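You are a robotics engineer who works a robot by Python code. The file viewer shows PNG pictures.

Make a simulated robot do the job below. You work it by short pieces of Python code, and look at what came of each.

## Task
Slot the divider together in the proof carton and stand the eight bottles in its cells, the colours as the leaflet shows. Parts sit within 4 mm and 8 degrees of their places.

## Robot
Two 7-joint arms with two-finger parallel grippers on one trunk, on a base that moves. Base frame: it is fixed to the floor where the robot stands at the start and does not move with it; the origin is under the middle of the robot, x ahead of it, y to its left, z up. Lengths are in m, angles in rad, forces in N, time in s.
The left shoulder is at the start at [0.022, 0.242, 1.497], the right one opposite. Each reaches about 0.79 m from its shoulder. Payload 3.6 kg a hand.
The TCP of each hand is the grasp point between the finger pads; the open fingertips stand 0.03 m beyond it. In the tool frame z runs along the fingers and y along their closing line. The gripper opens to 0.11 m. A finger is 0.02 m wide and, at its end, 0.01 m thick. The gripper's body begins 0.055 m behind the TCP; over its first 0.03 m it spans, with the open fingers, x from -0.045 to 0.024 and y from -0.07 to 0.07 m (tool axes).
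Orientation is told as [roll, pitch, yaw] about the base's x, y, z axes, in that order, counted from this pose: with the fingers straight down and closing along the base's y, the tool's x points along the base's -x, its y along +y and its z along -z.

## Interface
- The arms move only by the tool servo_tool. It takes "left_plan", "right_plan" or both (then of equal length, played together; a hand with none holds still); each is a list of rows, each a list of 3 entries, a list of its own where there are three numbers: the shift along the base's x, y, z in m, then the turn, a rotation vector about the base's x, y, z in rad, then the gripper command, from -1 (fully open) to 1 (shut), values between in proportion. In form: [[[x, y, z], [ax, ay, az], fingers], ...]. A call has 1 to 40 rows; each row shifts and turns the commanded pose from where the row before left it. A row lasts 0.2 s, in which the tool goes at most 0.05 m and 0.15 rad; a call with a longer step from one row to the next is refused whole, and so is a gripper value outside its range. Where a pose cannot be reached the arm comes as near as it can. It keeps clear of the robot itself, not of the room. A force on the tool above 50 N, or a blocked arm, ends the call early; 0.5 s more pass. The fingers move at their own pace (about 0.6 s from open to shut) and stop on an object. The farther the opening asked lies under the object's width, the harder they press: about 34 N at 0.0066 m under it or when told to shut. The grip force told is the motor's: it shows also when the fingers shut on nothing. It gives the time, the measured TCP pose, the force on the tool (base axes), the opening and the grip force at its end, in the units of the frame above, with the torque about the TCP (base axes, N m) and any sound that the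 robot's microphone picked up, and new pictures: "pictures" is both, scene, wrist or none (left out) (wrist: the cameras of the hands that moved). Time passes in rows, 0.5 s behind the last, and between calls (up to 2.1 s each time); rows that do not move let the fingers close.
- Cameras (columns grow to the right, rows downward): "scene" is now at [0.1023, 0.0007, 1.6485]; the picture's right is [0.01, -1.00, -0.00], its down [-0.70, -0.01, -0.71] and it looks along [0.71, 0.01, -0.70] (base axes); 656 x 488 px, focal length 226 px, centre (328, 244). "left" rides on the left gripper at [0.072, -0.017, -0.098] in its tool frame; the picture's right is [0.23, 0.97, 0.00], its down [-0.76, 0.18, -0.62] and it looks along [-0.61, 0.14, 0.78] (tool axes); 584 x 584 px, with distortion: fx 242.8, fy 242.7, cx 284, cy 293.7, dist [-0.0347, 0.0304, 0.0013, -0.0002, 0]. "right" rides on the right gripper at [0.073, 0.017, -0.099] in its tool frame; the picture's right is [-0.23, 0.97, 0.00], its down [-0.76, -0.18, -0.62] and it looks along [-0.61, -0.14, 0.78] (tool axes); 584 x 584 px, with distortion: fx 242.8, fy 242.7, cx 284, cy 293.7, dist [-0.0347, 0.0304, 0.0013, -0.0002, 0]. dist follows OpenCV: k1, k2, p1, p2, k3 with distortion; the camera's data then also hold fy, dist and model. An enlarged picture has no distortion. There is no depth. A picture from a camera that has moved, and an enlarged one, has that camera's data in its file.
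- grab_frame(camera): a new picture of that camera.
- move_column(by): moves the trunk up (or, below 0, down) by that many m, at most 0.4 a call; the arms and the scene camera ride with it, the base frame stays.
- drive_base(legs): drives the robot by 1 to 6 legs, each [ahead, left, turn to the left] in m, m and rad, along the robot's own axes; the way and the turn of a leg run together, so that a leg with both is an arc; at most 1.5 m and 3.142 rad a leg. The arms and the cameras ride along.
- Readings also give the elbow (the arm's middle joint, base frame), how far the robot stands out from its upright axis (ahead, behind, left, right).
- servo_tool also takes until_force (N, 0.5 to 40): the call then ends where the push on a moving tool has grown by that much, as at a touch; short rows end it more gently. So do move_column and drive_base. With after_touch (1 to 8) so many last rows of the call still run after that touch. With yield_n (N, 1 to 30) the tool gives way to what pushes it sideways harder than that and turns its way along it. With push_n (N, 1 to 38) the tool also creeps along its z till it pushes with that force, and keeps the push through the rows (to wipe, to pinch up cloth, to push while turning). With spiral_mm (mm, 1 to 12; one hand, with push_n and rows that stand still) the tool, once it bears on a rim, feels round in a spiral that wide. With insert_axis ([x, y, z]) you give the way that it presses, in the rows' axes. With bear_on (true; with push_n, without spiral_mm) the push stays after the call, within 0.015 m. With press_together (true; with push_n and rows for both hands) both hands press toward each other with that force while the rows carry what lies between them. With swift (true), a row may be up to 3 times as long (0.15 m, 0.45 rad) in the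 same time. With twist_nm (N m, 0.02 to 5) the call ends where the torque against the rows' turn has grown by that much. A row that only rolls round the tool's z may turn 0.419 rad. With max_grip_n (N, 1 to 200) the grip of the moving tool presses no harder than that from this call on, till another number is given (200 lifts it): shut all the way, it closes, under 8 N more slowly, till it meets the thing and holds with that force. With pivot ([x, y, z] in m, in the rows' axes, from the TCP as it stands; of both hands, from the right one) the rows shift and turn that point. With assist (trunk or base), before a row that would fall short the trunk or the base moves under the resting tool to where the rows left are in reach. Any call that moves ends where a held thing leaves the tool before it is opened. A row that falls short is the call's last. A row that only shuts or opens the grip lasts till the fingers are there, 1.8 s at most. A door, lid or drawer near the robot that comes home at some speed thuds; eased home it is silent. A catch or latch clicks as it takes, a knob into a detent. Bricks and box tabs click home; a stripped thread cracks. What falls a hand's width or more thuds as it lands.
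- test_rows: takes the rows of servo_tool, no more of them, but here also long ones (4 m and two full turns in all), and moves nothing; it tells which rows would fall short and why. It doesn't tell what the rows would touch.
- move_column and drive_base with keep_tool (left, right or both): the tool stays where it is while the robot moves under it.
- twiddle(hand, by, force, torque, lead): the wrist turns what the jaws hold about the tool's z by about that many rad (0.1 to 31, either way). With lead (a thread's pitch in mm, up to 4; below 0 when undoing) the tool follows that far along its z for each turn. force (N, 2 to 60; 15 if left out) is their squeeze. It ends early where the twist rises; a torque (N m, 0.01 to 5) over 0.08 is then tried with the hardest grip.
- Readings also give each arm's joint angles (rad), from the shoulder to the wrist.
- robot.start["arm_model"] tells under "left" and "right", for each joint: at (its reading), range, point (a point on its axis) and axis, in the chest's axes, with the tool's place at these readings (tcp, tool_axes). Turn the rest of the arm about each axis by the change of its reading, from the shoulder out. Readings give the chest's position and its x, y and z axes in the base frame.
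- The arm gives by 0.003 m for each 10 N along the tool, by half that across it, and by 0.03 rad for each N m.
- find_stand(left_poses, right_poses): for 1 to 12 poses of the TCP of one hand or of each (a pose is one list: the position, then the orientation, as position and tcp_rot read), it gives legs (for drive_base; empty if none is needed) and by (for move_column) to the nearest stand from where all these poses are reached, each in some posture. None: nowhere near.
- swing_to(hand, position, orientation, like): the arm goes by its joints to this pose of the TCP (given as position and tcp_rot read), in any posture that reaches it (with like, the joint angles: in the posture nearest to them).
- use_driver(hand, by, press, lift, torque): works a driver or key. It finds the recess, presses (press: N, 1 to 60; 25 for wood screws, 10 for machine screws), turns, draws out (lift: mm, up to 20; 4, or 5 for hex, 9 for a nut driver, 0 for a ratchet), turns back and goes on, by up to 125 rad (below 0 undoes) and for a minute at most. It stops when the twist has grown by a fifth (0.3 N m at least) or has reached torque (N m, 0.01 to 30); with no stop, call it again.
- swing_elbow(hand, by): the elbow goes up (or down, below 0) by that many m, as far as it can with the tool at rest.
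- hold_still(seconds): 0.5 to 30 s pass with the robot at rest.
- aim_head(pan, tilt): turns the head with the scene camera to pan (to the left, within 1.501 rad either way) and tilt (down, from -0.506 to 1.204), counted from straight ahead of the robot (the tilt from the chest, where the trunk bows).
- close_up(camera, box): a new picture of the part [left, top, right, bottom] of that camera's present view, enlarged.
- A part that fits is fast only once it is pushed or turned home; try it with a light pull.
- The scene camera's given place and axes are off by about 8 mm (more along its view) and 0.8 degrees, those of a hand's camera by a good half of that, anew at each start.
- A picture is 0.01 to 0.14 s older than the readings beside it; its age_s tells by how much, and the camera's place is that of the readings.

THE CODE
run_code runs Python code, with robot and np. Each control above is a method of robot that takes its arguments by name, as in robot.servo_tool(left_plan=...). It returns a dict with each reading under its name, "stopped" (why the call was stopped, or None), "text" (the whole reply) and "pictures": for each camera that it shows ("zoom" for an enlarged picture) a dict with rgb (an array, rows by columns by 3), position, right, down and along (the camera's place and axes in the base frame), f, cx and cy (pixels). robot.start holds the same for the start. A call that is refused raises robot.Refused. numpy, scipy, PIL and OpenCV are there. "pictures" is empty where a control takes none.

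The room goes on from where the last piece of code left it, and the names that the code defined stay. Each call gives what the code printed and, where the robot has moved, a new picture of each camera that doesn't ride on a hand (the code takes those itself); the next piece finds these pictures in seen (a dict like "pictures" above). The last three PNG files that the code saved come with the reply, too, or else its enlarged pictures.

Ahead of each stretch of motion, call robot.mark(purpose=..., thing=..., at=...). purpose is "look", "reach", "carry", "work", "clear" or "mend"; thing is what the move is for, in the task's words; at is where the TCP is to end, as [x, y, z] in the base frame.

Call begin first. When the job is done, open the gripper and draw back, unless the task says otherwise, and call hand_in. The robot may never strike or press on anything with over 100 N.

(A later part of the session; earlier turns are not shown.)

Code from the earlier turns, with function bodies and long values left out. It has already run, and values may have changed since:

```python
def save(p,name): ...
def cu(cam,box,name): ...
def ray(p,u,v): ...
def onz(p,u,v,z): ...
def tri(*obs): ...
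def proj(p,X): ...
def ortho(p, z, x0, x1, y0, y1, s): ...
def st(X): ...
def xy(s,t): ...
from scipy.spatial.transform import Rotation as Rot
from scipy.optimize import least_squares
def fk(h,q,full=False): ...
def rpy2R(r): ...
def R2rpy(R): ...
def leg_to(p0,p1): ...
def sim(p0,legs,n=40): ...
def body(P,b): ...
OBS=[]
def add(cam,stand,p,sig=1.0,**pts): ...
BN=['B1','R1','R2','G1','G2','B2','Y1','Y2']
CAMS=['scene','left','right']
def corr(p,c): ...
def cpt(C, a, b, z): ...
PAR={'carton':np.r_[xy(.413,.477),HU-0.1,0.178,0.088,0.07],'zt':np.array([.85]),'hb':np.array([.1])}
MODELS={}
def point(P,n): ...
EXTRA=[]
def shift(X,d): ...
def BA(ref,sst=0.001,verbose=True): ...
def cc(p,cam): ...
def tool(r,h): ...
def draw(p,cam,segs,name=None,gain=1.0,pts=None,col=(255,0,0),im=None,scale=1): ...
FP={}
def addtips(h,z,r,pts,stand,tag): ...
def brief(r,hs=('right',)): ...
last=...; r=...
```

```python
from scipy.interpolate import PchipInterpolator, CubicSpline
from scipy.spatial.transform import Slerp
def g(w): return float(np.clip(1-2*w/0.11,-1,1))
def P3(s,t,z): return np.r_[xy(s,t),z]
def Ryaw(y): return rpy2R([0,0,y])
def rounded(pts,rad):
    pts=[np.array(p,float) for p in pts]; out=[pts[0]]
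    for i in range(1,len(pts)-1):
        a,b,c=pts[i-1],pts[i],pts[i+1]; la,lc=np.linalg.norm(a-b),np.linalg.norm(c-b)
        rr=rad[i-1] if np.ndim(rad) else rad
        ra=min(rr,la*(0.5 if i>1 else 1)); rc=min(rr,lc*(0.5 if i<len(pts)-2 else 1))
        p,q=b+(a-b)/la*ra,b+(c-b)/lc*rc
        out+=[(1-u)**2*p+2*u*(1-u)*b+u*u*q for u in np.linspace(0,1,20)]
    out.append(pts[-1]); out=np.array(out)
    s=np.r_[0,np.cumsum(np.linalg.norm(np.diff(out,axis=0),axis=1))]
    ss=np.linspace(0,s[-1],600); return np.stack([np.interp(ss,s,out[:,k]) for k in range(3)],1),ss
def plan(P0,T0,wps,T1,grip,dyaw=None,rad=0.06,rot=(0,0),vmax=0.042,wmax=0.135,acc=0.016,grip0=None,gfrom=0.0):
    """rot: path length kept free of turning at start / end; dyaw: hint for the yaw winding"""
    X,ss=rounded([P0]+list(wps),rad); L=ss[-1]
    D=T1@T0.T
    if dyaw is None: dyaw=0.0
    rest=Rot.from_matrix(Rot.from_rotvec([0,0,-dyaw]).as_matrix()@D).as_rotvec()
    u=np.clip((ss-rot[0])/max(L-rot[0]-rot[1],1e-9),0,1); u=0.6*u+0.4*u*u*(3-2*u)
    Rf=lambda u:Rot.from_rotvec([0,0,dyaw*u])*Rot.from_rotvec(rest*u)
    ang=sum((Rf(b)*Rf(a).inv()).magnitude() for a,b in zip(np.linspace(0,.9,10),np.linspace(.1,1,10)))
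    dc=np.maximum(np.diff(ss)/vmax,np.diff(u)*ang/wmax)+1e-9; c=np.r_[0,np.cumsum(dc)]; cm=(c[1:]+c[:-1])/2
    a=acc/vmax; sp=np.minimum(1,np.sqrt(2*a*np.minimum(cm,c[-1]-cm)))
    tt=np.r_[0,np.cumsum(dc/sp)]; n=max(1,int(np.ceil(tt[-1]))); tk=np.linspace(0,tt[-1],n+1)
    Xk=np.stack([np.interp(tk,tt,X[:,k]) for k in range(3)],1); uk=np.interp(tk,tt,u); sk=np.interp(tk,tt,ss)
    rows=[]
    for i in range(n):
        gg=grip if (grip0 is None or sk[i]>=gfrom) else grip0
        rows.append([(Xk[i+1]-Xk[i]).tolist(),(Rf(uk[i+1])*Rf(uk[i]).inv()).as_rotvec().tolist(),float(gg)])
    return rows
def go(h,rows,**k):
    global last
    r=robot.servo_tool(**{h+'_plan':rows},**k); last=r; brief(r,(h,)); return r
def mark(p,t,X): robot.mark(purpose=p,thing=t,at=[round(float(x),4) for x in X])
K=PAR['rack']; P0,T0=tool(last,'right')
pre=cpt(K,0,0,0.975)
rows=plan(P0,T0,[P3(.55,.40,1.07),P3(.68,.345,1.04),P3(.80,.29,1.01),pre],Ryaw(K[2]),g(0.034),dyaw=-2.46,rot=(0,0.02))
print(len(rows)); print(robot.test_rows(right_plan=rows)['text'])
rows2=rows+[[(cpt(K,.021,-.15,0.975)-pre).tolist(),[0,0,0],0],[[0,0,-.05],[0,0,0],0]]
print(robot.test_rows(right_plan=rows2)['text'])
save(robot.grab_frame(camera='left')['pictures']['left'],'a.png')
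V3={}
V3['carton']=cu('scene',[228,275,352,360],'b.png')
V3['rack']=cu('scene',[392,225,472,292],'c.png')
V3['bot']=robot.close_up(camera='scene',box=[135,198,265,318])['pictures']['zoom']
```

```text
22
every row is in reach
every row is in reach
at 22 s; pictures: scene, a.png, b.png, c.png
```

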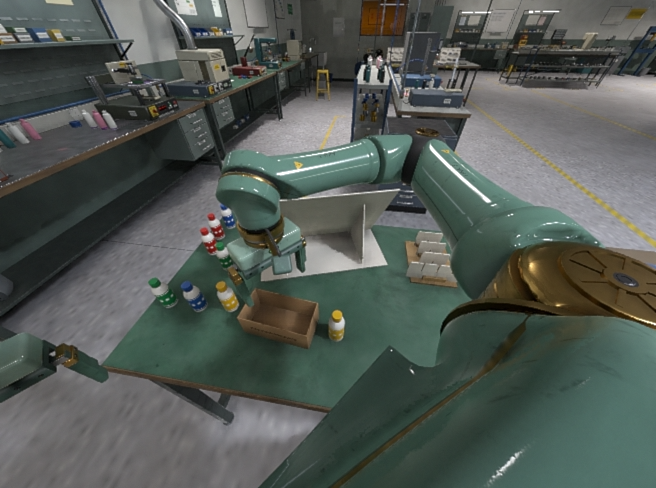

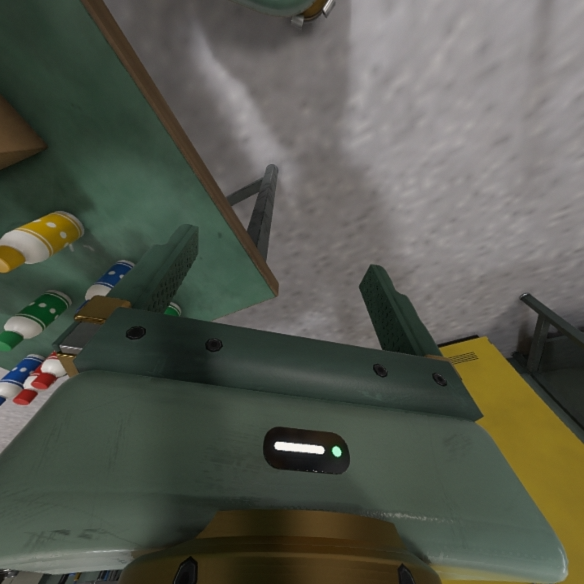

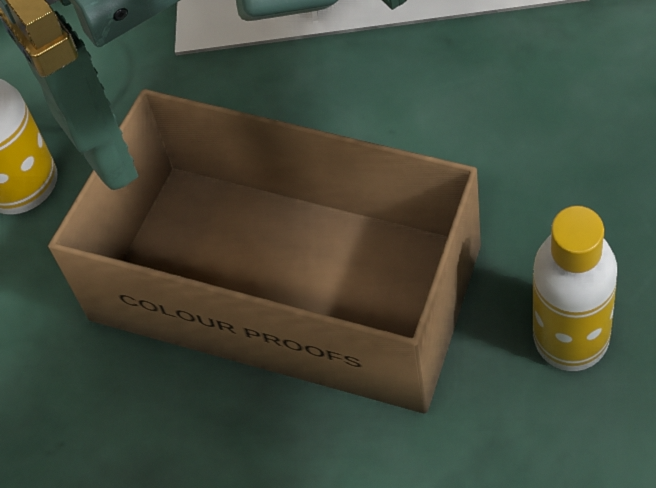

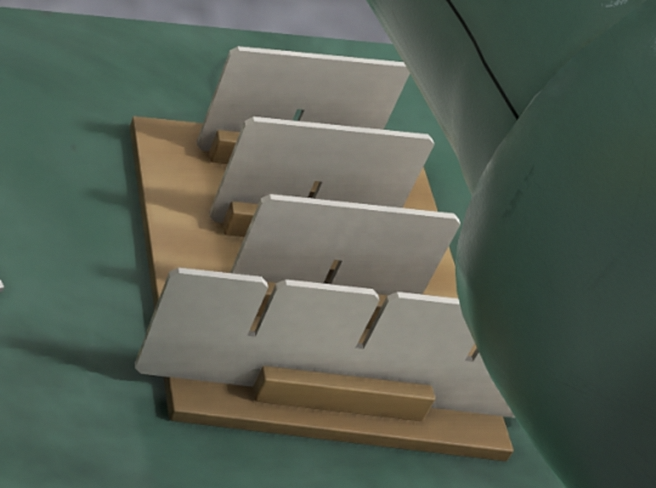

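```python
add('scene',2,V3['carton'],1.2,tlf=(145,89),trf=(478,167),trn=(418,346),tln=(49,246),brn=(426,413),bln=(89,321),Y2=(578,230),p_foot=(175,53),iblf=(173,168))
add('scene',2,V3['rack'],1.5,s1lo=(239,48),s2lo=(254,119),s2hi=(428,136),s3lo=(271,197),s3hi=(453,215),sLlo=(179,271),p_board2=(134,118))
BA(2,verbose=False); print({k:PAR[k] for k in ('carton','zt','hb','rack','wall')})
K=PAR['rack']; pre=cpt(K,0,0,0.975)
rows=plan(P0,T0,[P3(.55,.40,1.07),P3(.68,.345,1.04),P3(.80,.29,1.01),pre],Ryaw(K[2]),g(0.034),dyaw=-2.46,rot=(0,0.02))
mark('reach','long divider strip',cpt(K,0,0,0.925))
r=go('right',rows,pictures='wrist')
print('err',np.array(r['right_position'])-pre)
save(r['pictures']['right'],'a.png')
z=cu('right',[130,120,410,400],'b.png')
```

```text
rms 0.6665463969584905
  out right 0 B1 [-3.4445  0.3044]
  out scene 2 s3hi [-0.423  -2.6589]
{'carton': array([ 0.9492, -0.    ,  0.6057,  0.1778,  0.0895,  0.0729]), 'zt': array([0.8471]), 'hb': array([0.1016]), 'rack': array([1.1309, 0.4426, 0.712 , 0.0501, 0.9209, 0.0383, 0.0823]), 'wall': array([0.0024, 0.0047])}
t 26.9 stopped None chest z 1.2742
right [1.1299, 0.4434, 0.9748] [0.8176 0.2671] [0.001, -0.008, 0.712] F [0.8, -0.1, 0.3] T [0.01, 0.01, 0.05] w 0.0345 0.1 
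   q [1.484, 1.957, -1.824, 1.838, -2.014, 1.375, -1.187] elbow [1.3907, 0.3896, 1.2802]
  !! right joints allow a turn about the tool's z of: [4.712, -1.745]
err [-0.001   0.0008 -0.0002]
at 27 s; pictures: scene, a.png, b.png
```

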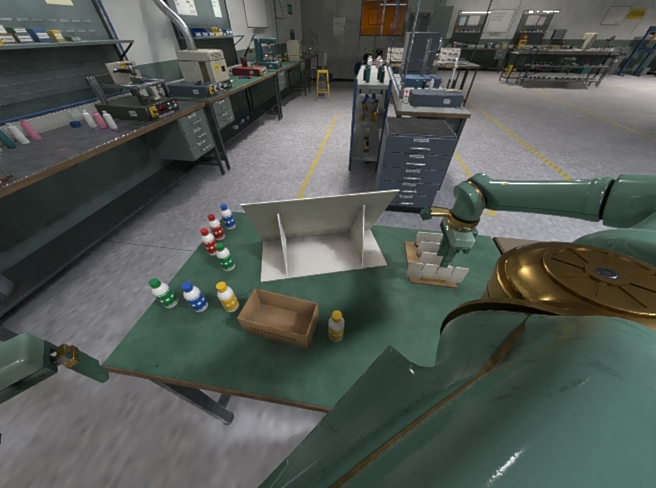

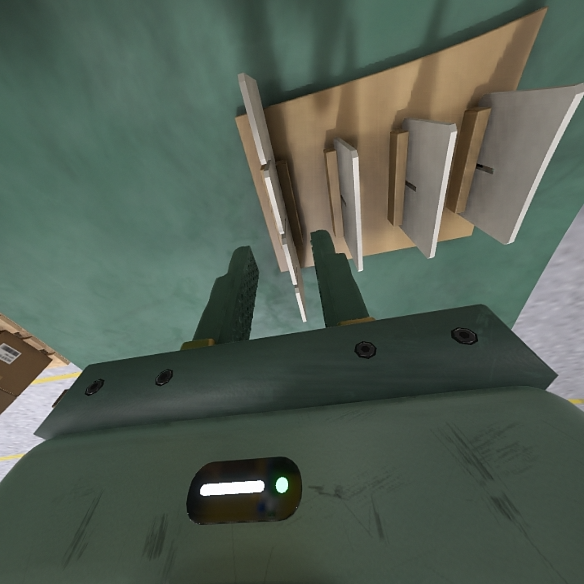

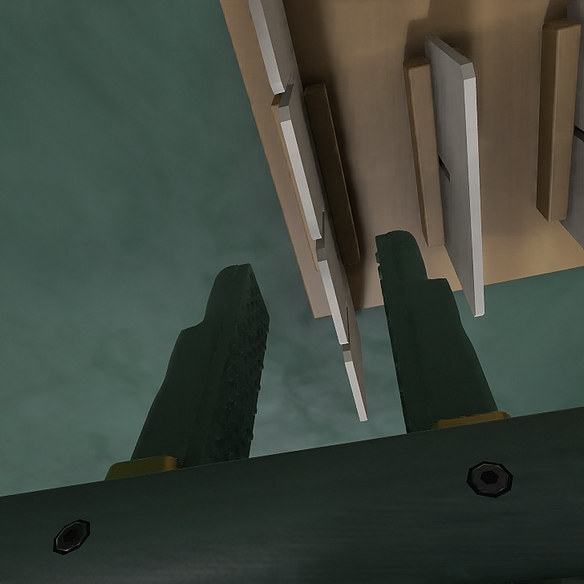

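```python
def zoom(cam,box): return robot.close_up(camera=cam,box=box)['pictures']['zoom']
V3['Rr']=zoom('right',[210,40,530,360]); V3['Sr']=zoom('scene',[395,222,485,292]); V3['bot2']=zoom('scene',[135,198,265,318])
pts=[point(PAR,n+e) for n in ('sL','s3','s2','s1') for e in ('lo','hi')]+[PAR['p_board']]
draw(V3['Rr'],'right',[],'a.png',pts=pts,scale=2,gain=1.3); draw(V3['Sr'],'scene',[],'b.png',pts=pts,scale=2,gain=1.1)
print(proj(cc(V3['Rr'],'right'),np.array(pts))*2+.5)
```

```text
[[  95.0509  107.5203]
 [ 337.7914 1023.9464]
 [ 524.4724  399.5533]
 [ 545.0547  831.1508]
 [ 893.1062  304.0418]
 [ 812.2088  780.6961]
 [1308.3445  196.4552]
 [1103.3383  725.7135]
 [ 958.0856  700.4831]]
at 27 s; pictures: a.png, b.png
```

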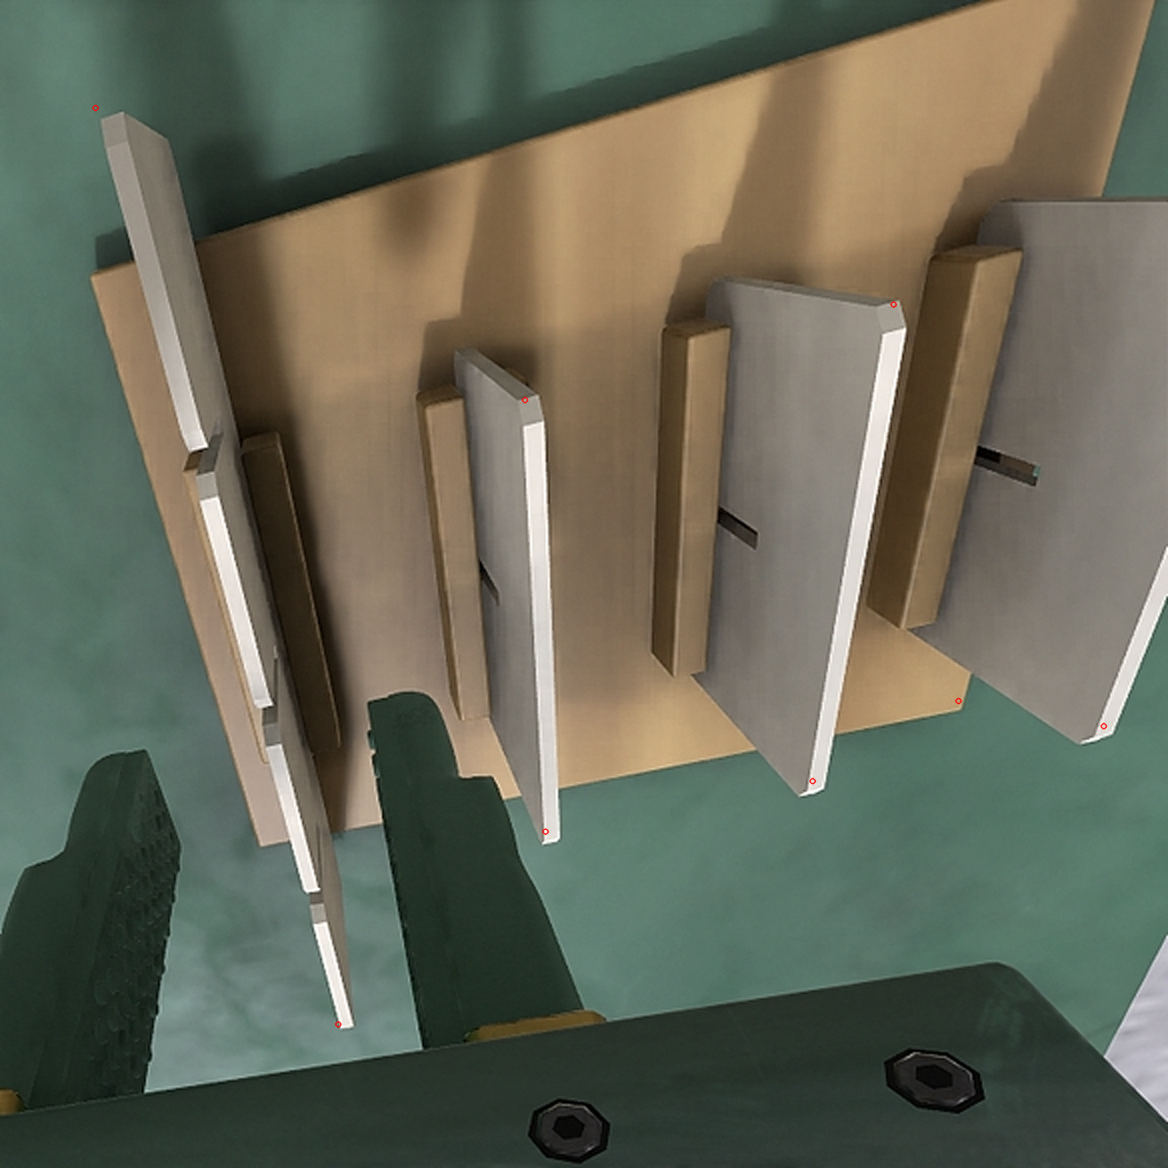

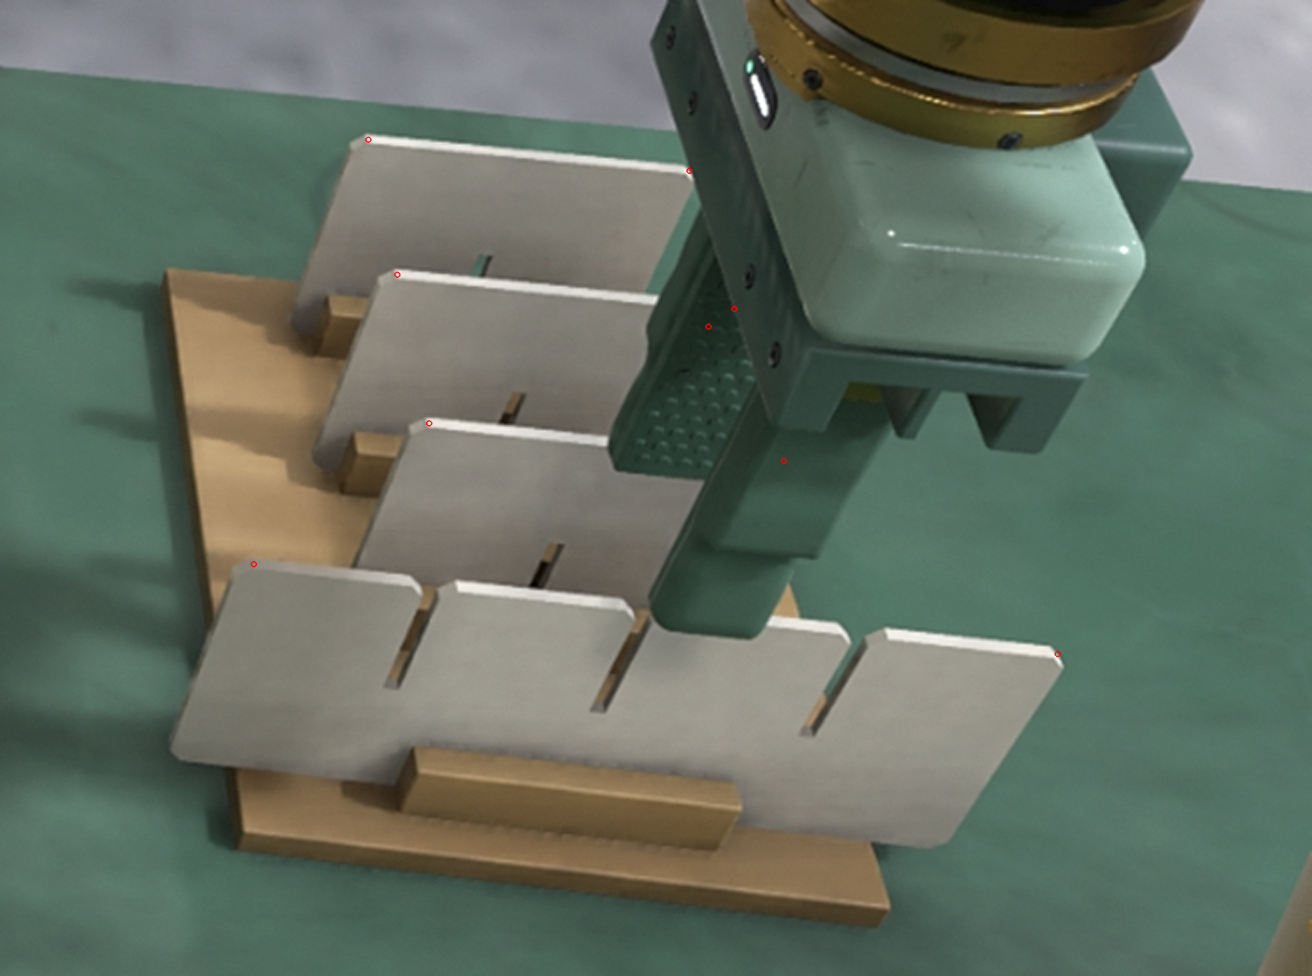

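```python
def add2(cam,stand,p,sig,**pts): add(cam,stand,p,sig,**{k:((u+.5)/2-.5,(v+.5)/2-.5) for k,(u,v) in pts.items()})
PAR['slot']=np.array([0.0435,0.005])
for i in (0,1,2):
    for e,sg in (('lo',-1),('hi',1)):
        MODELS['k%d%s'%(i,e)]=(lambda i,sg:lambda P:cpt(P['rack'],(i-1)*P['slot'][0]+sg*P['slot'][1],0,P['rack'][4]))(i,sg)
add2('right',2,V3['Rr'],0.8,sLlo=(117,145),sLhi=(347,1027),s3lo=(534,422),s3hi=(552,841),s2lo=(893,331),s2hi=(814,792),s1hi=(1101,738),p_board=(961,710),k0lo=(197,447),k0hi=(208,498),k1lo=(264,706),k1hi=(274,741),k2lo=(311,891),k2hi=(319,922))
add2('scene',2,V3['Sr'],1.2,sLlo=(250,565),sLhi=(1053,651),k0lo=(410,578),k0hi=(459,585),k1lo=(625,603),k2lo=(840,627),k2hi=(888,634),s3lo=(426,424),s2lo=(395,274),s1lo=(366,139),p_board2=(164,270))
BA(2)
```

```text
rms 0.827022002285532
  out right 0 B1 [-3.9124  0.3798]
  out scene 2 brn [-3.2314  1.9669]
  out right 2 fr1 [3.7373 0.2704]
  out right 2 k0lo [-0.9524 -2.1851]
  out scene 2 k0lo [4.8425 1.6217]
  out scene 2 k2hi [-3.0737 -0.8601]
carton [0.9498 0.0009 0.6038 0.1784 0.0898 0.0731] +- [0.0003 0.0003 0.0014 0.0003 0.0003 0.0005] [0.3898 0.4798]
zt [0.8467] +- [0.0009] 
hb [0.1019] +- [0.0006] 
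scene [ 0.0038  0.0046 -0.0089 -0.0049  0.0131  0.0114] +- [0.0006 0.0007 0.0005 0.0008 0.0008 0.0005] 
left [ 0.0011  0.0003 -0.0104 -0.0028 -0.0109 -0.0029] +- [0.0005 0.0005 0.0005 0.0026 0.0024 0.0015] 
right [ 0.0021  0.0015  0.0045 -0.001  -0.0051 -0.0006] +- [0.0004 0.0004 0.0004 0.0018 0.0014 0.0012] 
B1 [0.45   0.0704] +- [0.0008 0.0007] [0.0609 0.0973]
R1 [0.4849 0.0102] +- [0.0008 0.0007] [0.0473 0.1654]
R2 [ 0.5504 -0.0362] +- [0.0008 0.0007] [0.0657 0.2436]
G1 [ 0.6542 -0.0251] +- [0.0009 0.0007] [0.1509 0.3039]
G2 [ 0.6777 -0.2101] +- [0.0009 0.0007] [0.0462 0.4582]
B2 [ 0.7474 -0.1481] +- [0.0007 0.0005] [0.1394 0.4578]
Y1 [ 0.8068 -0.08  ] +- [0.0005 0.0004] [0.229 0.446]
Y2 [1.065  0.0927] +- [0.0003 0.0004] [0.5369 0.4872]
st0 [ 0.0013 -0.0032 -0.0004] +- [0.0008 0.0007 0.0008] 
st1 [0.     0.0004 0.0006] +- [0.0003 0.0003 0.0006] 
p_leafr [0.7469 0.0487 1.1104] +- [0.001  0.0007 0.0011] [0.2693 0.3099]
p_leafl [0.9618 0.4104 1.1105] +- [0.0011 0.0014 0.0014] [0.6697 0.1808]
p_foot [0.7823 0.0266 0.8485] +- [0.001  0.0006 0.0014] [0.2812 0.3499]
p_board [1.0739 0.6199 0.8533] +- [0.0004 0.0011 0.0013] [0.8923 0.0977]
p_board2 [0.969  0.5273 0.8542] +- [0.0006 0.001  0.0011] [0.7524 0.0978]
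rack [1.1323 0.4456 0.7117 0.0501 0.9201 0.0384 0.0824] +- [0.0002 0.0003 0.0014 0.0001 0.0005 0.0001 0.0002] [0.8208 0.2671]
wall [0.0024 0.0048] +- [0.0002 0.0011] 
st2 [-0.  0. -0.] +- [0. 0. 0.] 
p_foot2 [0.9969 0.3892 0.8487] +- [0.0038 0.0077 0.0108] [0.682  0.2198]
fw [0.0099] +- [0.0002] 
slot [0.0435 0.004 ] +- [0.0002 0.0002]
at 27 s; pictures: none, as the robot has not moved
```

```python
K=PAR['rack'].copy(); P0,T0=tool(last,'right'); G=cpt(K,0,0,0.925)
Z=[0,0,0]
rows=plan(P0,T0,[G],Ryaw(K[2]),g(0.034),vmax=0.02,acc=0.008)+[[Z,Z,g(0.012)],[Z,Z,1.0]]
r=go('right',rows)
print('err',np.array(r['right_position'])-G)
z=cu('right',[110,10,410,310],'a.png'); z=cu('scene',[395,222,485,292],'b.png')
```

```text
t 29.1 stopped None chest z 1.2742
right [1.132, 0.4468, 0.9261] [0.8214 0.266 ] [-0.001, 0.0, 0.71] F [0.9, 0.3, -0.7] T [-0.01, 0.0, 0.02] w 0.0023 33.9 
   q [1.484, 1.887, -1.986, 1.759, -1.95, 1.171, -1.124] elbow [1.3721, 0.3939, 1.275]
  !! left_mean force: [0.12, -0.08, 0.35]
  !! right_mean force: [-0.06, 0.12, 0.08]
  !! right joints allow a turn about the tool's z of: [4.712, -1.92]
err [-0.0003  0.0012  0.0011]
at 29 s; pictures: scene, a.png, b.png
```

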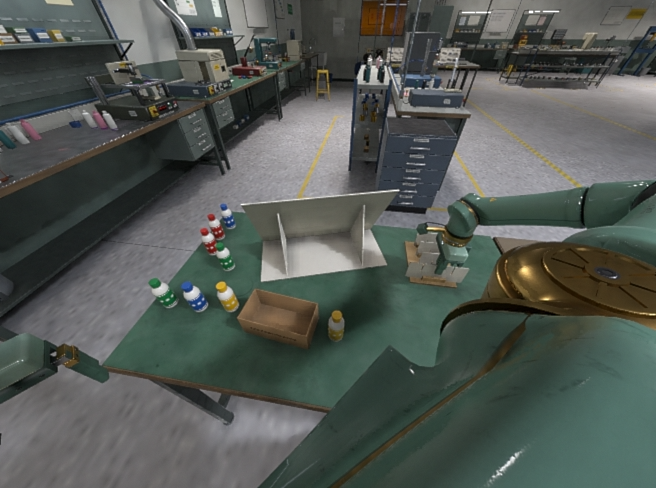

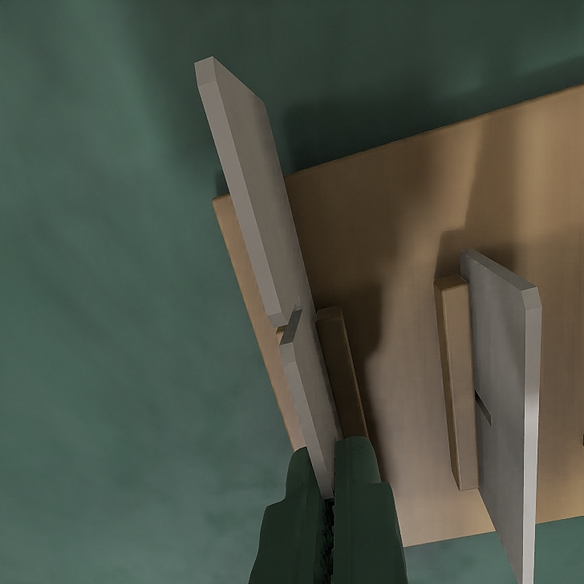

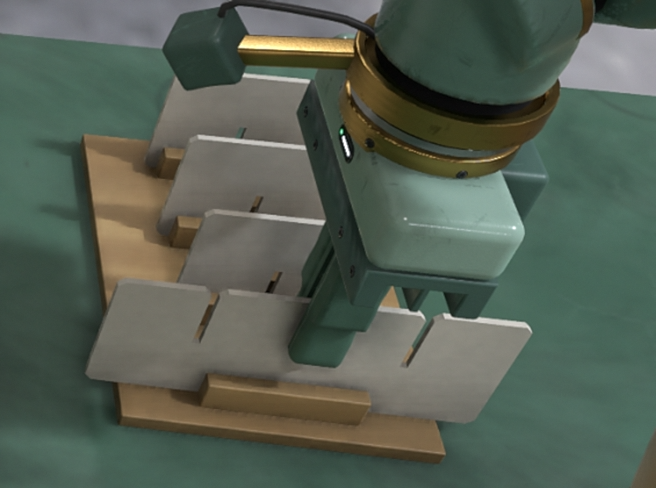

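```python
V3['Rg']=zoom('right',[110,10,410,310]); gL=last
C=PAR['carton'].copy(); P0,T0=tool(last,'right')
hov=cpt(C,0,0,1.002)
rows=plan(P0,T0,[P0+[0,0,0.075],P3(.68,.36,1.035),P3(.55,.41,1.045),cpt(C,0,0,1.04),hov],Ryaw(C[2]),1.0,rad=[0.04,0.06,0.06,0.035],rot=(0.05,0.03))
t_=robot.test_rows(right_plan=rows)['text']; print(len(rows),t_)
assert t_.startswith('every')
mark('carry','long divider strip',cpt(C,0,0,0.922))
r=go('right',rows,pictures='wrist'); print('err',np.array(r['right_position'])-hov)
V3['Rh']=zoom('right',[100,10,460,370]); V3['Sh']=zoom('scene',[222,255,342,355])
def cartonsegs(P=None):
    P=P or PAR; s=[]
    for pre in ('it','ib'):
        c=[point(P,pre+n) for n in ('ln','lf','rf','rn')]; s+=[(c[i],c[(i+1)%4]) for i in range(4)]
    return s
cp=[point(PAR,pre+n) for pre in ('t','it','ib') for n in ('ln','lf','rf','rn')]
draw(V3['Rh'],'right',[],'a.png',pts=cp,scale=2,gain=1.5); draw(V3['Sh'],'scene',[],'b.png',pts=cp,scale=2,gain=1.3)
```

```text
17 every row is in reach
t 33.1 stopped None chest z 1.2732
right [0.9513, -0.0005, 1.0004] [0.39   0.4819] [0.0, 0.004, 0.61] F [-1.0, -0.9, -0.1] T [0.01, -0.04, -0.03] w 0.0023 33.9 
   q [1.445, 0.737, -1.59, 1.997, -2.337, 1.792, 0.131] elbow [1.0568, 0.2687, 1.2193]
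  !! right joints allow a turn about the tool's z of: [3.142, -3.316]
err [ 0.0015 -0.0014 -0.0016]
at 33 s; pictures: scene, a.png, b.png
```

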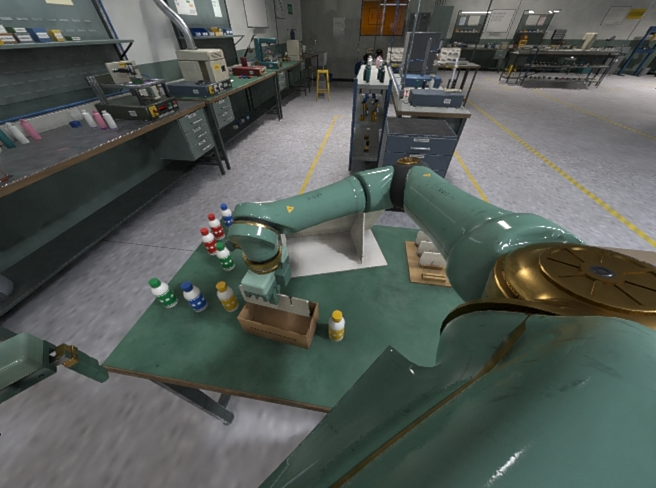

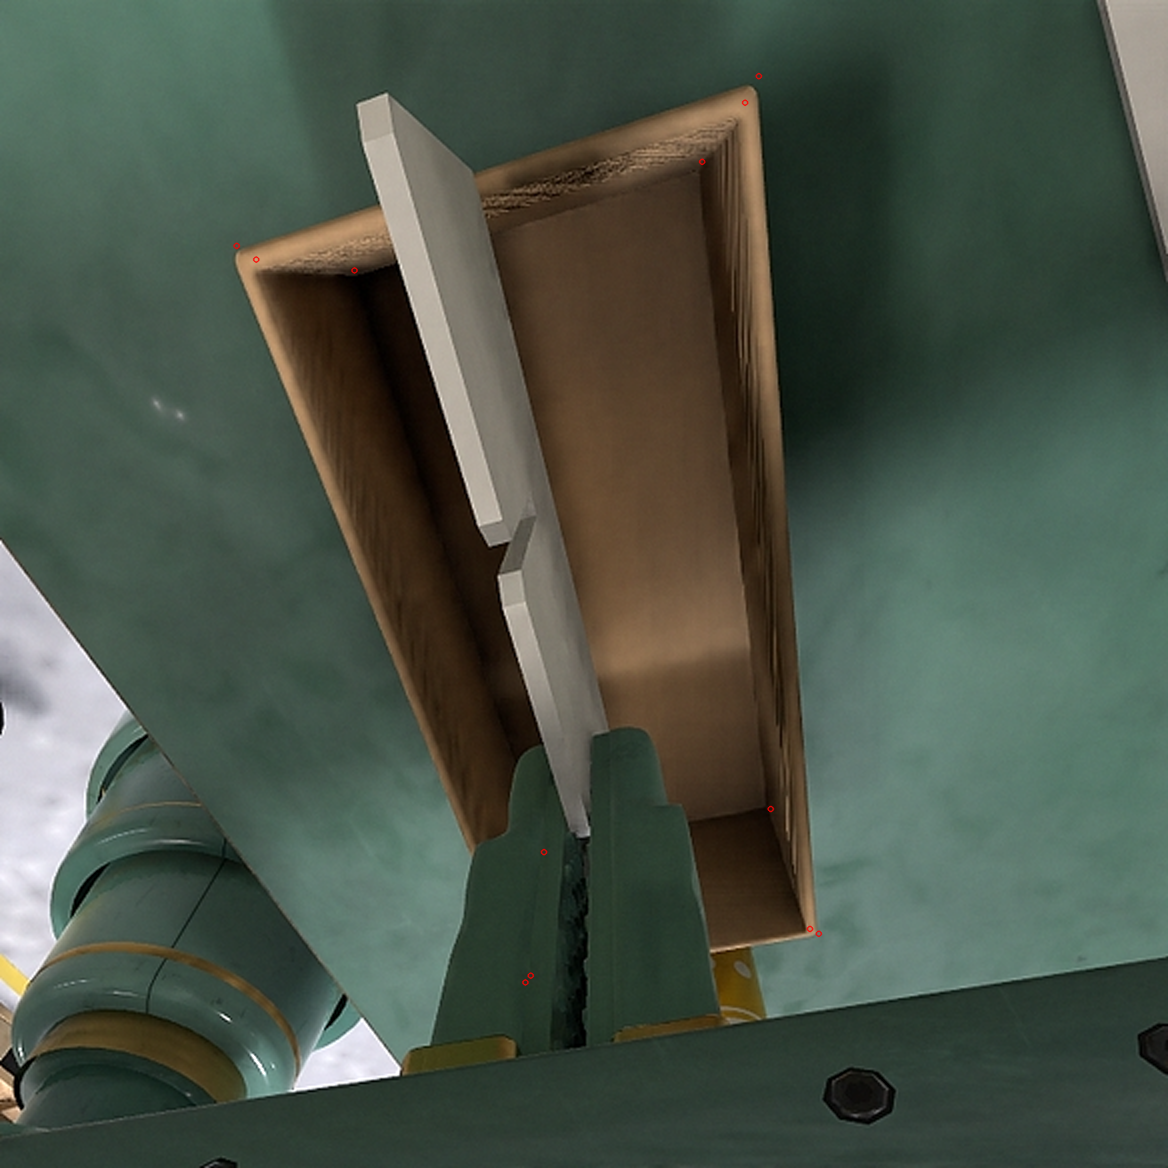

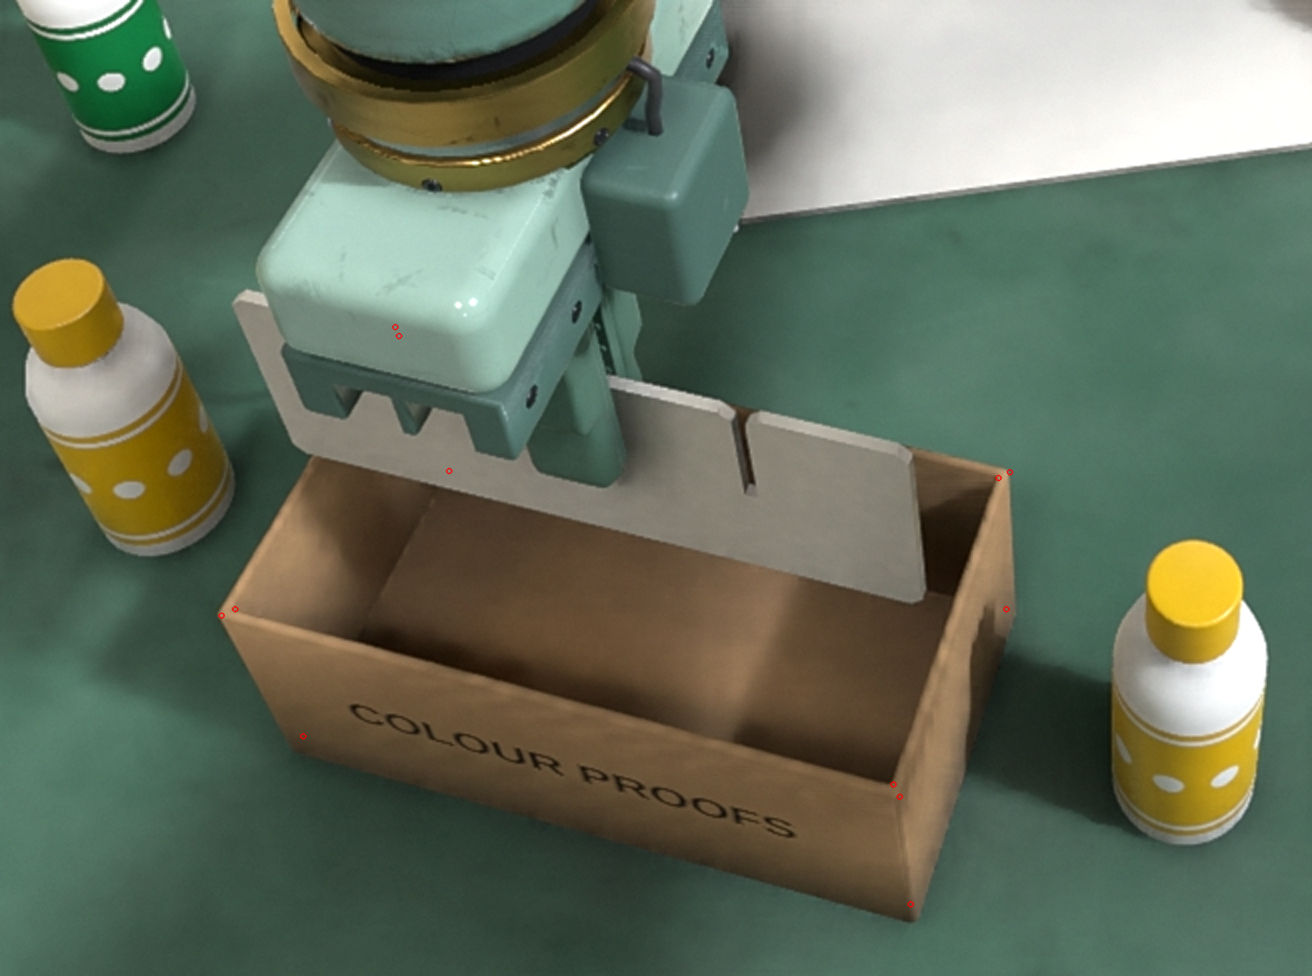

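```python
Ph,Th=tool(last,'right'); hL=last
PAR['held']=np.array([0.,0.,0.006,0.066])
def heldpt(P,a,zb=0,b=0): H=P['held']; return Ph+Th@np.array([H[0]-a,H[1]-b,H[2]+zb*H[3]])
MODELS['hlo']=lambda P:heldpt(P,-P['rack'][6]); MODELS['hhi']=lambda P:heldpt(P,P['rack'][6])
MODELS['hblo']=lambda P:heldpt(P,-P['rack'][6],1,.0015); MODELS['hbhi']=lambda P:heldpt(P,P['rack'][6],1,.0015)
for i in (0,2):
    for e,sg in (('lo',-1),('hi',1)):
        MODELS['h%d%s'%(i,e)]=(lambda i,sg:lambda P:heldpt(P,(i-1)*P['slot'][0]+sg*P['slot'][1]))(i,sg)
add2('right',2,V3['Rh'],1.0,tln=(233,252),tlf=(757,82),trf=(816,935),iblf=(700,167),ibrf=(770,808),hlo=(379,138),h0lo=(491,523),h0hi=(514,607))
add2('scene',2,V3['Sh'],1.0,hlo=(250,291),hhi=(901,446),h2lo=(722,404),h2hi=(762,413),hblo=(308,453),hbhi=(914,602),tln=(220,615),trn=(901,796),trf=(1011,471),brn=(916,922),Y2=(1196,584),Y1=(59,296))
add('right',2,V3['Rg'],1.0,s3lo=(534,308))
BA(2,verbose=False); print({k:PAR[k] for k in ('carton','zt','hb','rack','wall','held','slot','right','scene')})
C=PAR['carton']
def incar(X,C=None):
    C=PAR['carton'] if C is None else C
    ea=np.array([np.cos(C[2]),np.sin(C[2])]); eb=np.array([ea[1],-ea[0]]); d=np.array(X[:2])-C[:2]; return np.array([d@ea,d@eb,X[2]])
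print('strip ends in carton',incar(heldpt(PAR,-.085,1)),incar(heldpt(PAR,.085,1)))
save(robot.grab_frame(camera='right')['pictures']['right'],'a.png'); V3['Rfull']=robot.grab_frame(camera='right')['pictures']['right']
```

```text
rms 0.9739710228721129
  out right 0 B1 [-4.1597  0.4577]
  out scene 2 brn [-3.3102  2.3616]
  out right 2 fr0 [2.9063 0.2887]
  out right 2 fr1 [4.165  0.4369]
  out right 2 k0lo [-1.6158 -6.0583]
  out right 2 k1lo [-0.8478 -2.8773]
  out right 2 h0lo [0.8692 3.1764]
  out right 2 s3lo [-3.8235  3.6159]
{'carton': array([0.9502, 0.0007, 0.6049, 0.1782, 0.0899, 0.0729]), 'zt': array([0.8474]), 'hb': array([0.1015]), 'rack': array([1.132 , 0.4453, 0.7112, 0.0501, 0.9203, 0.0385, 0.082 ]), 'wall': array([0.0024, 0.004 ]), 'held': array([0.0025, 0.0003, 0.0027, 0.0662]), 'slot': array([0.0439, 0.0045]), 'right': array([ 0.0019,  0.0017,  0.0043,  0.0008, -0.0038, -0.0004]), 'scene': array([ 0.0039,  0.005 , -0.0089, -0.0046,  0.0126,  0.0106])}
strip ends in carton [-0.0876  0.0017  0.9319] [0.0824 0.0009 0.9312]
at 33 s; pictures: a.png
```

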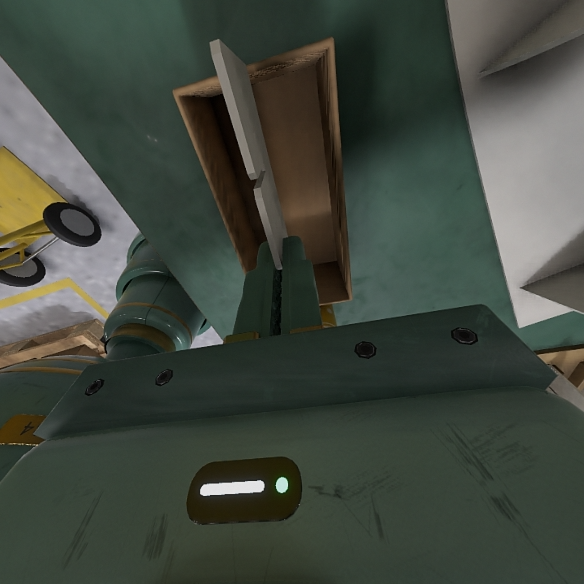

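```python
OBS[:]=[o for o in OBS if not (o[0]=='right' and o[3] in('k0lo','k1lo','k2lo'))]
def etag(o):
    if o[0]=='scene' or o[3][:2] in('fr','fl'): return None
    if o[3][0]=='h' : return None
    return 'e_%s_%d_%d_%d'%(o[0][0],*np.round(np.array(o[2]['position'])*100))
def BA(ref,sst=0.001,verbose=True,se=0.001):
    for o in OBS:
        if o[3].startswith('p_') and o[3] not in PAR: PAR[o[3]]=onz(o[2],o[4],o[5],0.9)
        if 'st%d'%o[1] not in PAR: PAR['st%d'%o[1]]=np.zeros(3)
        if etag(o) and etag(o) not in PAR: PAR[etag(o)]=np.zeros(3)
    keys=list(PAR); idx=np.cumsum([0]+[len(PAR[k]) for k in keys]); x0=np.concatenate([PAR[k] for k in keys])
    def un(x): return {k:x[idx[i]:idx[i+1]] for i,k in enumerate(keys)}
    tags=[etag(o) for o in OBS]
    def res(x):
        P=un(x); r=[]; cache={}
        for (cam,s,p,n,u,v,sig),tg in zip(OBS,tags):
            if id(p) not in cache: cache[id(p)]=corr(p,P[cam])
            X=shift(point(P,n),P['st%d'%s])
            if tg: X=X-P[tg]
            if cam=='scene' and n[0]=='h': X=X+P[HT]
            r.append((proj(cache[id(p)],X)[0]-[u,v])/sig)
        for c,k in zip(CAMS,(1,.6,.6)): r.append(P[c]/(k*np.array([.005,.005,.008,.009,.009,.009])))
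        for k in keys:
            if k.startswith('st'): r.append(P[k]/(1e-5 if k=='st%d'%ref else sst))
            if k.startswith('p_'): r.append((P[k]-PAR[k])/1.0)
            if k.startswith('e_'): r.append(P[k]/se)
        for f in EXTRA: r.append(np.atleast_1d(f(P)))
        return np.concatenate(r)
    s=least_squares(res,x0,x_scale=0.01,loss='soft_l1',f_scale=2,max_nfev=15); PAR.update(un(s.x))
    sd=un(np.sqrt(np.diag(np.linalg.pinv(s.jac.T@s.jac))))
    r=s.fun[:2*len(OBS)].reshape(-1,2); print('rms',np.sqrt((r**2).mean()))
    for o,e in zip(OBS,r):
        if np.abs(e).max()>2.2: print('  out',o[0],o[1],o[3],e*o[6])
    if verbose:
        for k in keys:
            if k[:2]!='p_': print(k,PAR[k],'+-',sd[k],st(PAR[k]) if (k in BN or k in('carton','rack')) else '')
HT=etag(('right',2,V3['Rh'],'tln'))
BA(2,se=0.0015)
print('strip ends in carton',incar(heldpt(PAR,-.085,1)+PAR[HT]),incar(heldpt(PAR,.085,1)+PAR[HT]))
```

```text
rms 0.6001434971858248
  out right 2 k1hi [-0.4029  1.9136]
carton [0.9492 0.0008 0.6065 0.1781 0.0899 0.073 ] +- [0.0004 0.0004 0.0014 0.0003 0.0002 0.0005] [0.3893 0.4796]
zt [0.8463] +- [0.001] 
hb [0.1019] +- [0.0006] 
scene [ 0.0035  0.0046 -0.0068 -0.0058  0.0119  0.0098] +- [0.0006 0.0009 0.0008 0.0008 0.0008 0.0007] 
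left [ 0.0004  0.0002 -0.0097 -0.0029 -0.0069 -0.0046] +- [0.0006 0.0006 0.0005 0.0033 0.0031 0.0017] 
right [ 0.0026  0.0014  0.0054 -0.0019 -0.0048 -0.0033] +- [0.0003 0.0004 0.0005 0.002  0.0017 0.0015] 
B1 [0.4508 0.0681] +- [0.0008 0.0008] [0.06   0.0995]
R1 [0.4855 0.0085] +- [0.0008 0.0008] [0.0466 0.1671]
R2 [ 0.5509 -0.0378] +- [0.0009 0.0008] [0.0651 0.2451]
G1 [ 0.6545 -0.0263] +- [0.0009 0.0008] [0.1504 0.3049]
G2 [ 0.6784 -0.2108] +- [0.0009 0.0008] [0.0462 0.4592]
B2 [ 0.7475 -0.1488] +- [0.0007 0.0006] [0.1391 0.4584]
Y1 [ 0.8068 -0.0808] +- [0.0005 0.0005] [0.2285 0.4466]
Y2 [1.064  0.0924] +- [0.0004 0.0005] [0.536  0.4867]
st0 [ 0.0006 -0.001  -0.0002] +- [0.0009 0.0009 0.0008] 
st1 [-0.0001  0.0001  0.0002] +- [0.0003 0.0004 0.0006] 
rack [1.1306 0.4439 0.7127 0.05   0.92   0.0383 0.082 ] +- [0.0005 0.0008 0.0016 0.0001 0.0009 0.0001 0.0002] [0.8184 0.2672]
wall [0.0025 0.0044] +- [0.0002 0.001 ] 
st2 [-0.  0. -0.] +- [0. 0. 0.] 
fw [0.0098] +- [0.0002] 
slot [0.0441 0.0048] +- [0.0002 0.0001] 
held [0.0016 0.0006 0.004  0.0666] +- [0.0003 0.0003 0.0007 0.0008] 
e_l_96_-21_115 [ 0.0003 -0.0005 -0.    ] +- [0.0007 0.0007 0.0009] 
e_r_124_-4_119 [ 0.0002 -0.0006  0.0012] +- [0.0008 0.0006 0.001 ] 
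e_l_36_17_115 [-0.0014 -0.0009  0.0007] +- [0.001  0.001  0.0012] 
e_r_30_-15_119 [ 0.0006 -0.0018 -0.0011] +- [0.0011 0.0013 0.0013] 
e_r_106_-1_119 [-0.0001  0.0002 -0.0007] +- [0.0005 0.0005 0.0008] 
e_r_106_41_107 [-0.0019 -0.002   0.0006] +- [0.0006 0.0008 0.0008] 
e_r_88_-3_110 [-0.0019 -0.0006  0.0002] +- [0.0005 0.0005 0.0008] 
e_r_107_41_102 [-0.0007 -0.0017 -0.0007] +- [0.0006 0.0009 0.0015] 
strip ends in carton [-0.0877  0.0014  0.9304] [0.0822 0.0008 0.9297]
at 33 s; pictures: none, as the robot has not moved
```

```python
C=PAR['carton'].copy(); EA=np.array([np.cos(C[2]),np.sin(C[2]),0]); EB=np.array([EA[1],-EA[0],0]); EZ=np.array([0,0,1.])
P0,T0=tool(last,'right'); d=0.0025*EA-0.0011*EB
rv=Rot.from_matrix(Ryaw(C[2])@T0.T).as_rotvec()
rows=[[(d/2-0.003*EZ).tolist(),(rv/2).tolist(),1.0]]*2+[[[0,0,-.004],Z,1.0]]*3+[[[0,0,-.014],Z,1.0]]*4+[[[0,0,-.001],Z,1.0]]*10
r=go('right',rows,until_force=3.0); print(incar(r['right_position']))
z=cu('right',[60,0,480,420],'a.png'); z=cu('scene',[222,255,342,355],'b.png')
```

```text
t 38.5 stopped stopped in row 17 (right hand): the force on the tool changed by as much as was asked; the commanded pose now lies on the row's line, as far along as the tool got chest z 1.2732
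right [0.9521, 0.0007, 0.921] [0.3914 0.4816] [-0.003, 0.001, 0.6] F [0.4, 0.7, 1.7] T [0.05, -0.1, -0.07] w 0.0023 34.2 
   q [1.285, 0.705, -1.641, 1.892, -2.429, 1.641, 0.171] elbow [1.0676, 0.2604, 1.1779]
  !! right joints allow a turn about the tool's z of: [3.142, -3.491]
  !! stopped in row 17 (right hand): the force on the tool changed by as much as was asked; the commanded pose now lies on the row's line, as far along as the tool got
[0.0024 0.0017 0.921 ]
at 38 s; pictures: scene, a.png, b.png
```

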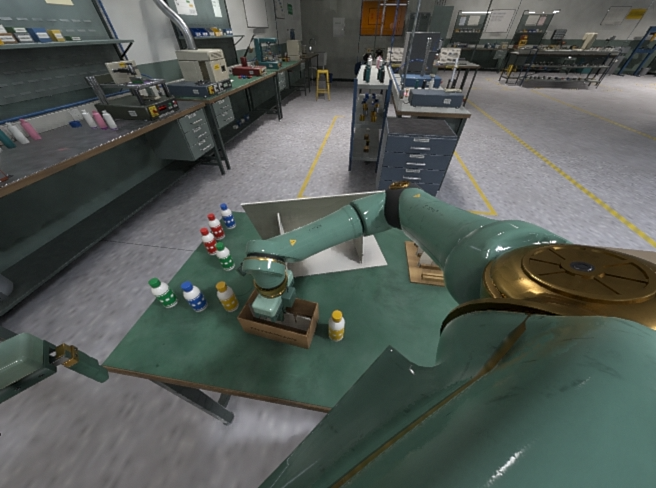

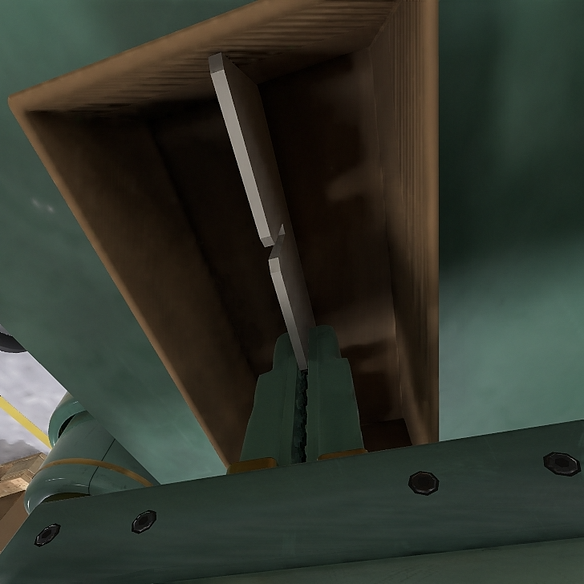

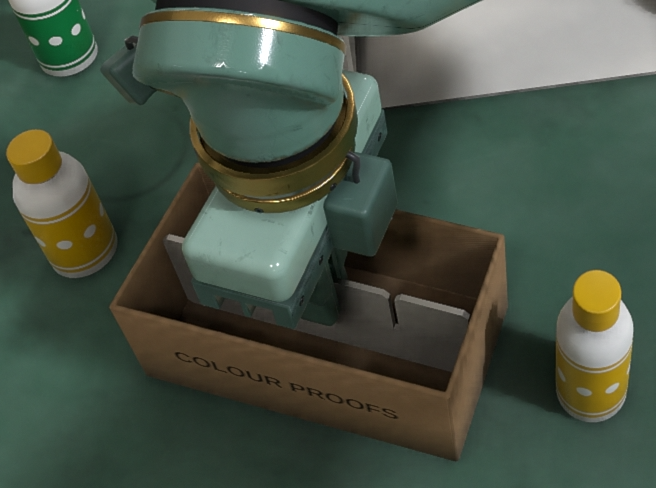

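```python
z=zoom('right',[40,0,440,400]); zs=zoom('scene',[230,280,330,355])
def rim(P=None,dz=0):
    P=P or PAR; c=[point(P,'t'+n) for n in ('ln','lf','rf','rn')]; return [(c[i],c[(i+1)%4]) for i in range(4)]
mid=[(cpt(C,-.082,0,.917),cpt(C,.082,0,.917))]
sh=lambda segs,e:[(a-e,b-e) for a,b in segs]
draw(z,'right',sh(rim()+mid,PAR[HT]),'a.png',scale=2,gain=2); draw(zs,'scene',rim()+mid,'b.png',scale=2,gain=1.6)
```

```text
at 38 s; pictures: a.png, b.png
```

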